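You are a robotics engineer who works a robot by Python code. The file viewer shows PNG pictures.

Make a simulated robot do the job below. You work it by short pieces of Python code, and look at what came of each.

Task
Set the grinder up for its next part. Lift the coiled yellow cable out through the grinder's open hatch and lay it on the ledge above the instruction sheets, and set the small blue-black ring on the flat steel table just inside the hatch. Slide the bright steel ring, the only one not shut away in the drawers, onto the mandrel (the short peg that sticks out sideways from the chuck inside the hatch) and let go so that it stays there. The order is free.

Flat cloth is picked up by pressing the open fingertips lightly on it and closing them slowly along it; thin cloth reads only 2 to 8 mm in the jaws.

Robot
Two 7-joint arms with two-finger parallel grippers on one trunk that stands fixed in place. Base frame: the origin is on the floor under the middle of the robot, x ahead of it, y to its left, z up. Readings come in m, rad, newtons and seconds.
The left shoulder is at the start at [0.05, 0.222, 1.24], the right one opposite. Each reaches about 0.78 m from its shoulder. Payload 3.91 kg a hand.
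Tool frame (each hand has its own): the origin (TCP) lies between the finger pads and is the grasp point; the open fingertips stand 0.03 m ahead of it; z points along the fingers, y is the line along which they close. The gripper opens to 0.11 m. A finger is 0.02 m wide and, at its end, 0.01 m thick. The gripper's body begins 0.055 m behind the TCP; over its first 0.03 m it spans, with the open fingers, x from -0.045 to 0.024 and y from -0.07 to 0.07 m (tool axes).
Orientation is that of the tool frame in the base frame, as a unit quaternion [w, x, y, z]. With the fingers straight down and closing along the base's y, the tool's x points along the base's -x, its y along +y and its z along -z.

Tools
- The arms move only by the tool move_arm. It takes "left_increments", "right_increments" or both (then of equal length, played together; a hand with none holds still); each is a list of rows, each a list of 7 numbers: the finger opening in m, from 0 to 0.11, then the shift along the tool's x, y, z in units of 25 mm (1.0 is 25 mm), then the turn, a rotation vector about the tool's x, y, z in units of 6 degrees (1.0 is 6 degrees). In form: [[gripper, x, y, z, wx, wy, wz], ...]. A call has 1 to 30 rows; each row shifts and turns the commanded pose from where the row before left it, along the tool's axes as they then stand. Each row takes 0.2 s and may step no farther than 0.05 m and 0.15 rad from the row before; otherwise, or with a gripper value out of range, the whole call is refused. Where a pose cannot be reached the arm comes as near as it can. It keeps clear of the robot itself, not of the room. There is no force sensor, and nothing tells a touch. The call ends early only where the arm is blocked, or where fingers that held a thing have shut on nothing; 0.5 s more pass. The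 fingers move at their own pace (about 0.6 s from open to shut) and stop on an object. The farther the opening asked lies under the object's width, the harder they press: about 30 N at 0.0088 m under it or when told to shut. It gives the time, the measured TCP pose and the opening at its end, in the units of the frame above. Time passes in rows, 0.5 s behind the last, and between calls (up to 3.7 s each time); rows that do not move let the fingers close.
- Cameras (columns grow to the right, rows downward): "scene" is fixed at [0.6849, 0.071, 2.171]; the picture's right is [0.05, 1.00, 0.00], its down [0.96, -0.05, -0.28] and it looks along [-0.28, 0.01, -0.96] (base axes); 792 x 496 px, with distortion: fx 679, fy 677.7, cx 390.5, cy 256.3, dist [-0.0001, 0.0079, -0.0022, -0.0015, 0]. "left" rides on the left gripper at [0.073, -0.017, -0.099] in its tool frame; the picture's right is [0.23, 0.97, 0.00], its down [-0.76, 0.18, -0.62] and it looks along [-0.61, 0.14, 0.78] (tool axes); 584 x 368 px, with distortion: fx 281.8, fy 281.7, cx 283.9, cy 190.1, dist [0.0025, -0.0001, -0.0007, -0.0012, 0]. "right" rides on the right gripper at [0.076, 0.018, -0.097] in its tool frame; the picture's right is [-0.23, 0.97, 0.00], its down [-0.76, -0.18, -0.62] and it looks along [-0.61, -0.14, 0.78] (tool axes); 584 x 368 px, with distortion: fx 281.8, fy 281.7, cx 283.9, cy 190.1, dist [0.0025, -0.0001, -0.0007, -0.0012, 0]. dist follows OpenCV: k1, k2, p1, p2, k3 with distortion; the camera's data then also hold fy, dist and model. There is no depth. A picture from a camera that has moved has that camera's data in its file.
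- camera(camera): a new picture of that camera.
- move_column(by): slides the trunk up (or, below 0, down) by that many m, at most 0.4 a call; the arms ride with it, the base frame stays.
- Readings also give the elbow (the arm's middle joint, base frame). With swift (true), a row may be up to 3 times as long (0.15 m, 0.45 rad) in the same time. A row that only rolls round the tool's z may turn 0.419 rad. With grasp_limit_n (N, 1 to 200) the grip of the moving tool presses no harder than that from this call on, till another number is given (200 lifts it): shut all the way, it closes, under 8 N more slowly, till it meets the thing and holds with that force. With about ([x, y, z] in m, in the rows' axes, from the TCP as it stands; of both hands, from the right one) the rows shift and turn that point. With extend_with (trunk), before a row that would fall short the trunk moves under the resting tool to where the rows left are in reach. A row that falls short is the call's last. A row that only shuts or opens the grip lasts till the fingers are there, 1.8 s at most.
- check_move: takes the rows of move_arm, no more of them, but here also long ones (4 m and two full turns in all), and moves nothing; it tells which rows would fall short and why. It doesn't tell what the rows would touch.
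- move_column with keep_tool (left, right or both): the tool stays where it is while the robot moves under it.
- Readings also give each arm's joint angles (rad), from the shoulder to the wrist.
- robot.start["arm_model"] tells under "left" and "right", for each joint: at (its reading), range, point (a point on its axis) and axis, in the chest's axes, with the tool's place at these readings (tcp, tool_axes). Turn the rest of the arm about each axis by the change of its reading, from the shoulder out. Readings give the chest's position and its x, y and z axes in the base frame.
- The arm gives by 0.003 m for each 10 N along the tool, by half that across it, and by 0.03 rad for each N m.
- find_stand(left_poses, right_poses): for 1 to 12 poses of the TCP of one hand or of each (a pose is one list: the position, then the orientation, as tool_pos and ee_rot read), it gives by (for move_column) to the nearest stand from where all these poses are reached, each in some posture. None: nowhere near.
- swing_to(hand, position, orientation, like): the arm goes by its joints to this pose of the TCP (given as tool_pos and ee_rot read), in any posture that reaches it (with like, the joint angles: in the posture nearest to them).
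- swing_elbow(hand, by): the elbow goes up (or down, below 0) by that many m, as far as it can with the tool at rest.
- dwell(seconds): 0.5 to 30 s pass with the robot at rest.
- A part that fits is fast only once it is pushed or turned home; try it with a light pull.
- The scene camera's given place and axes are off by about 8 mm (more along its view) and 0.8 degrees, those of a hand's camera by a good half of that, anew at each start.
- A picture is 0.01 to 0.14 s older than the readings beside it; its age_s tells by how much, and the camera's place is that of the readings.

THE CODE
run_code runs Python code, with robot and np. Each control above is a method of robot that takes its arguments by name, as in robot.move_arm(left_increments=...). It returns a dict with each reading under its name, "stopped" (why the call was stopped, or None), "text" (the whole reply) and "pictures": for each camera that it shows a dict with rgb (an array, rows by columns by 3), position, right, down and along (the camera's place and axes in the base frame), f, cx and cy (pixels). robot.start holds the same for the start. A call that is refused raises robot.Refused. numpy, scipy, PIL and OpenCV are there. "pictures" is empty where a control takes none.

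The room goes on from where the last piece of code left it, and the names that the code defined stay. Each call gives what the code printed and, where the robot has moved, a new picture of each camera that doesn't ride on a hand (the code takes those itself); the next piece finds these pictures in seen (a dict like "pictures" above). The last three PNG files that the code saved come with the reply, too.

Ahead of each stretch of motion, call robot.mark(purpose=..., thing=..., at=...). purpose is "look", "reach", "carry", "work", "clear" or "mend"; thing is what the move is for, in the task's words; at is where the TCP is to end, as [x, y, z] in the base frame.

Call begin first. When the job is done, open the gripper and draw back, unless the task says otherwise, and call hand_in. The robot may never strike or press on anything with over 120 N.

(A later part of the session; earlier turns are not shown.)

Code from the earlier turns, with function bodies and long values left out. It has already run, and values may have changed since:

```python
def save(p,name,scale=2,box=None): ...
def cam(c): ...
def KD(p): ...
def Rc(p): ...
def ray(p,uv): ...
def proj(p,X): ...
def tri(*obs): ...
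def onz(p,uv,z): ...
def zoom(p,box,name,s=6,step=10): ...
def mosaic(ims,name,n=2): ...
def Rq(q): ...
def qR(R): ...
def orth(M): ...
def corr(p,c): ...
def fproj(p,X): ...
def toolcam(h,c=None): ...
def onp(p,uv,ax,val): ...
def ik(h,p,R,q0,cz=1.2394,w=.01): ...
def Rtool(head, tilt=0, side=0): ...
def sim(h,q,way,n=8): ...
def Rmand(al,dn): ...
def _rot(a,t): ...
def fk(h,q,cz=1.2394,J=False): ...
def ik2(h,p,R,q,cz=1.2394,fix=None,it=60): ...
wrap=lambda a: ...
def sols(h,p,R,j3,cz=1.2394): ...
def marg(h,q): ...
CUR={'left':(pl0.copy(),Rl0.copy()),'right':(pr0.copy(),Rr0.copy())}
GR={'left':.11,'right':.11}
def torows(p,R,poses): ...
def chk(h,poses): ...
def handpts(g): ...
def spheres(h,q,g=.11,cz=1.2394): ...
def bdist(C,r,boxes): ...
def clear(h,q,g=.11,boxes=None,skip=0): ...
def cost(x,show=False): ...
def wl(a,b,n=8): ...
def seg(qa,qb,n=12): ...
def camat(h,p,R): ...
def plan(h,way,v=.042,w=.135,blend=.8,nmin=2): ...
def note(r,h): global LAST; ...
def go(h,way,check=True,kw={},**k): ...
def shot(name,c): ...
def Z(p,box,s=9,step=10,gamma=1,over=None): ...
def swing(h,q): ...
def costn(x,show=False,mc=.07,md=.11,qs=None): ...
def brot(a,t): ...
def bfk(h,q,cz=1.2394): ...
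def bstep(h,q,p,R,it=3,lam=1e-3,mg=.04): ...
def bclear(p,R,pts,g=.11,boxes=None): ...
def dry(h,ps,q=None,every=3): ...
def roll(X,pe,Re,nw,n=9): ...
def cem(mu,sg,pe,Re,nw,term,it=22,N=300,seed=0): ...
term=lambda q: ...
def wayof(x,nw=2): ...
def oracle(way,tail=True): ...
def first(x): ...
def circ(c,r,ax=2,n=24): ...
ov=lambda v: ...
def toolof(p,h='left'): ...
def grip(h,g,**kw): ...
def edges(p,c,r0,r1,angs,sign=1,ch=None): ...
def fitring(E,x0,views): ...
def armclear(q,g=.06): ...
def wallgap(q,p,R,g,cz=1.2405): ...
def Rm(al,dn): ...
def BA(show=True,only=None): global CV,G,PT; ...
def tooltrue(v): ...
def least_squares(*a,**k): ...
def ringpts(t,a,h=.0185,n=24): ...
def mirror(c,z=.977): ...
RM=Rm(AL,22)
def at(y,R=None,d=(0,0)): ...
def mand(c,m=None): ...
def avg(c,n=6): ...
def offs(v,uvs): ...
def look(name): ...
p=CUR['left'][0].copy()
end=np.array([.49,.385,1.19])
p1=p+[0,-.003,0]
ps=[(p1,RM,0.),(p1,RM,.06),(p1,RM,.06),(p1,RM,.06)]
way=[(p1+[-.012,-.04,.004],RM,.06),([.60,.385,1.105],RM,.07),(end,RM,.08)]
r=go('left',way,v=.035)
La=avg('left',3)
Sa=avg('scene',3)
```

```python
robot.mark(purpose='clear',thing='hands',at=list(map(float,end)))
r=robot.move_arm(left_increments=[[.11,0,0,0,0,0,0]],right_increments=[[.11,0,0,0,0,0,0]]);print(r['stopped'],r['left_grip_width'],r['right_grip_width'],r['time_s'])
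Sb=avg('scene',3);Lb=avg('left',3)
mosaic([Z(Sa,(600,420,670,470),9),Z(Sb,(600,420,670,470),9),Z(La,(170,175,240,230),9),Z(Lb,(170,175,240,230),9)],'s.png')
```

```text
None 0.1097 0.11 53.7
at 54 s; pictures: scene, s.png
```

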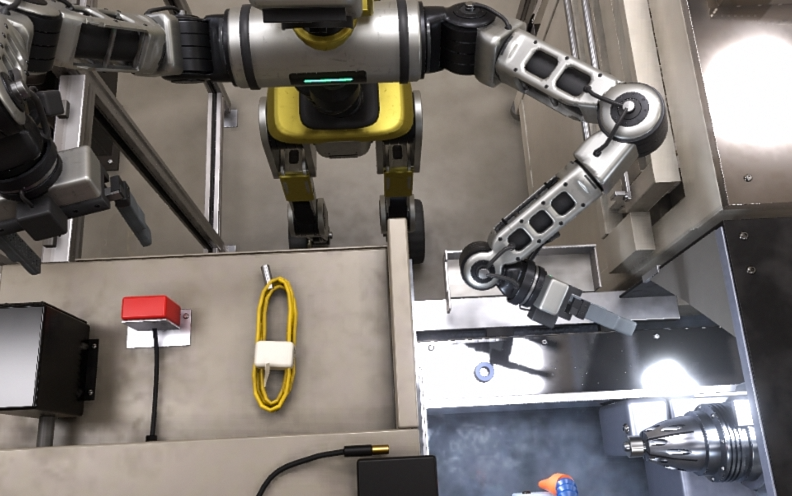

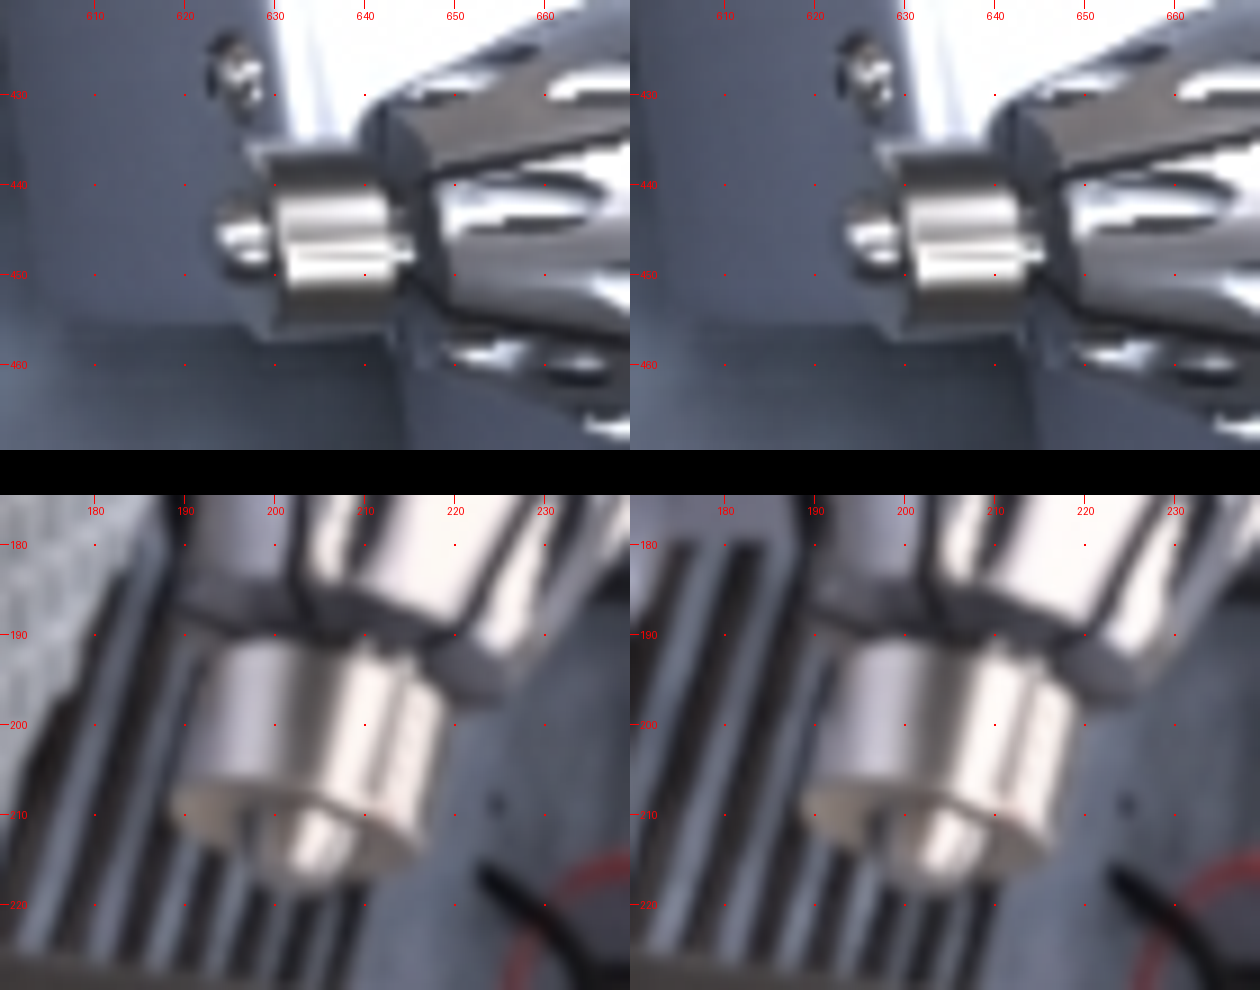

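Request:
hand_in()

```text
Handed in.
```

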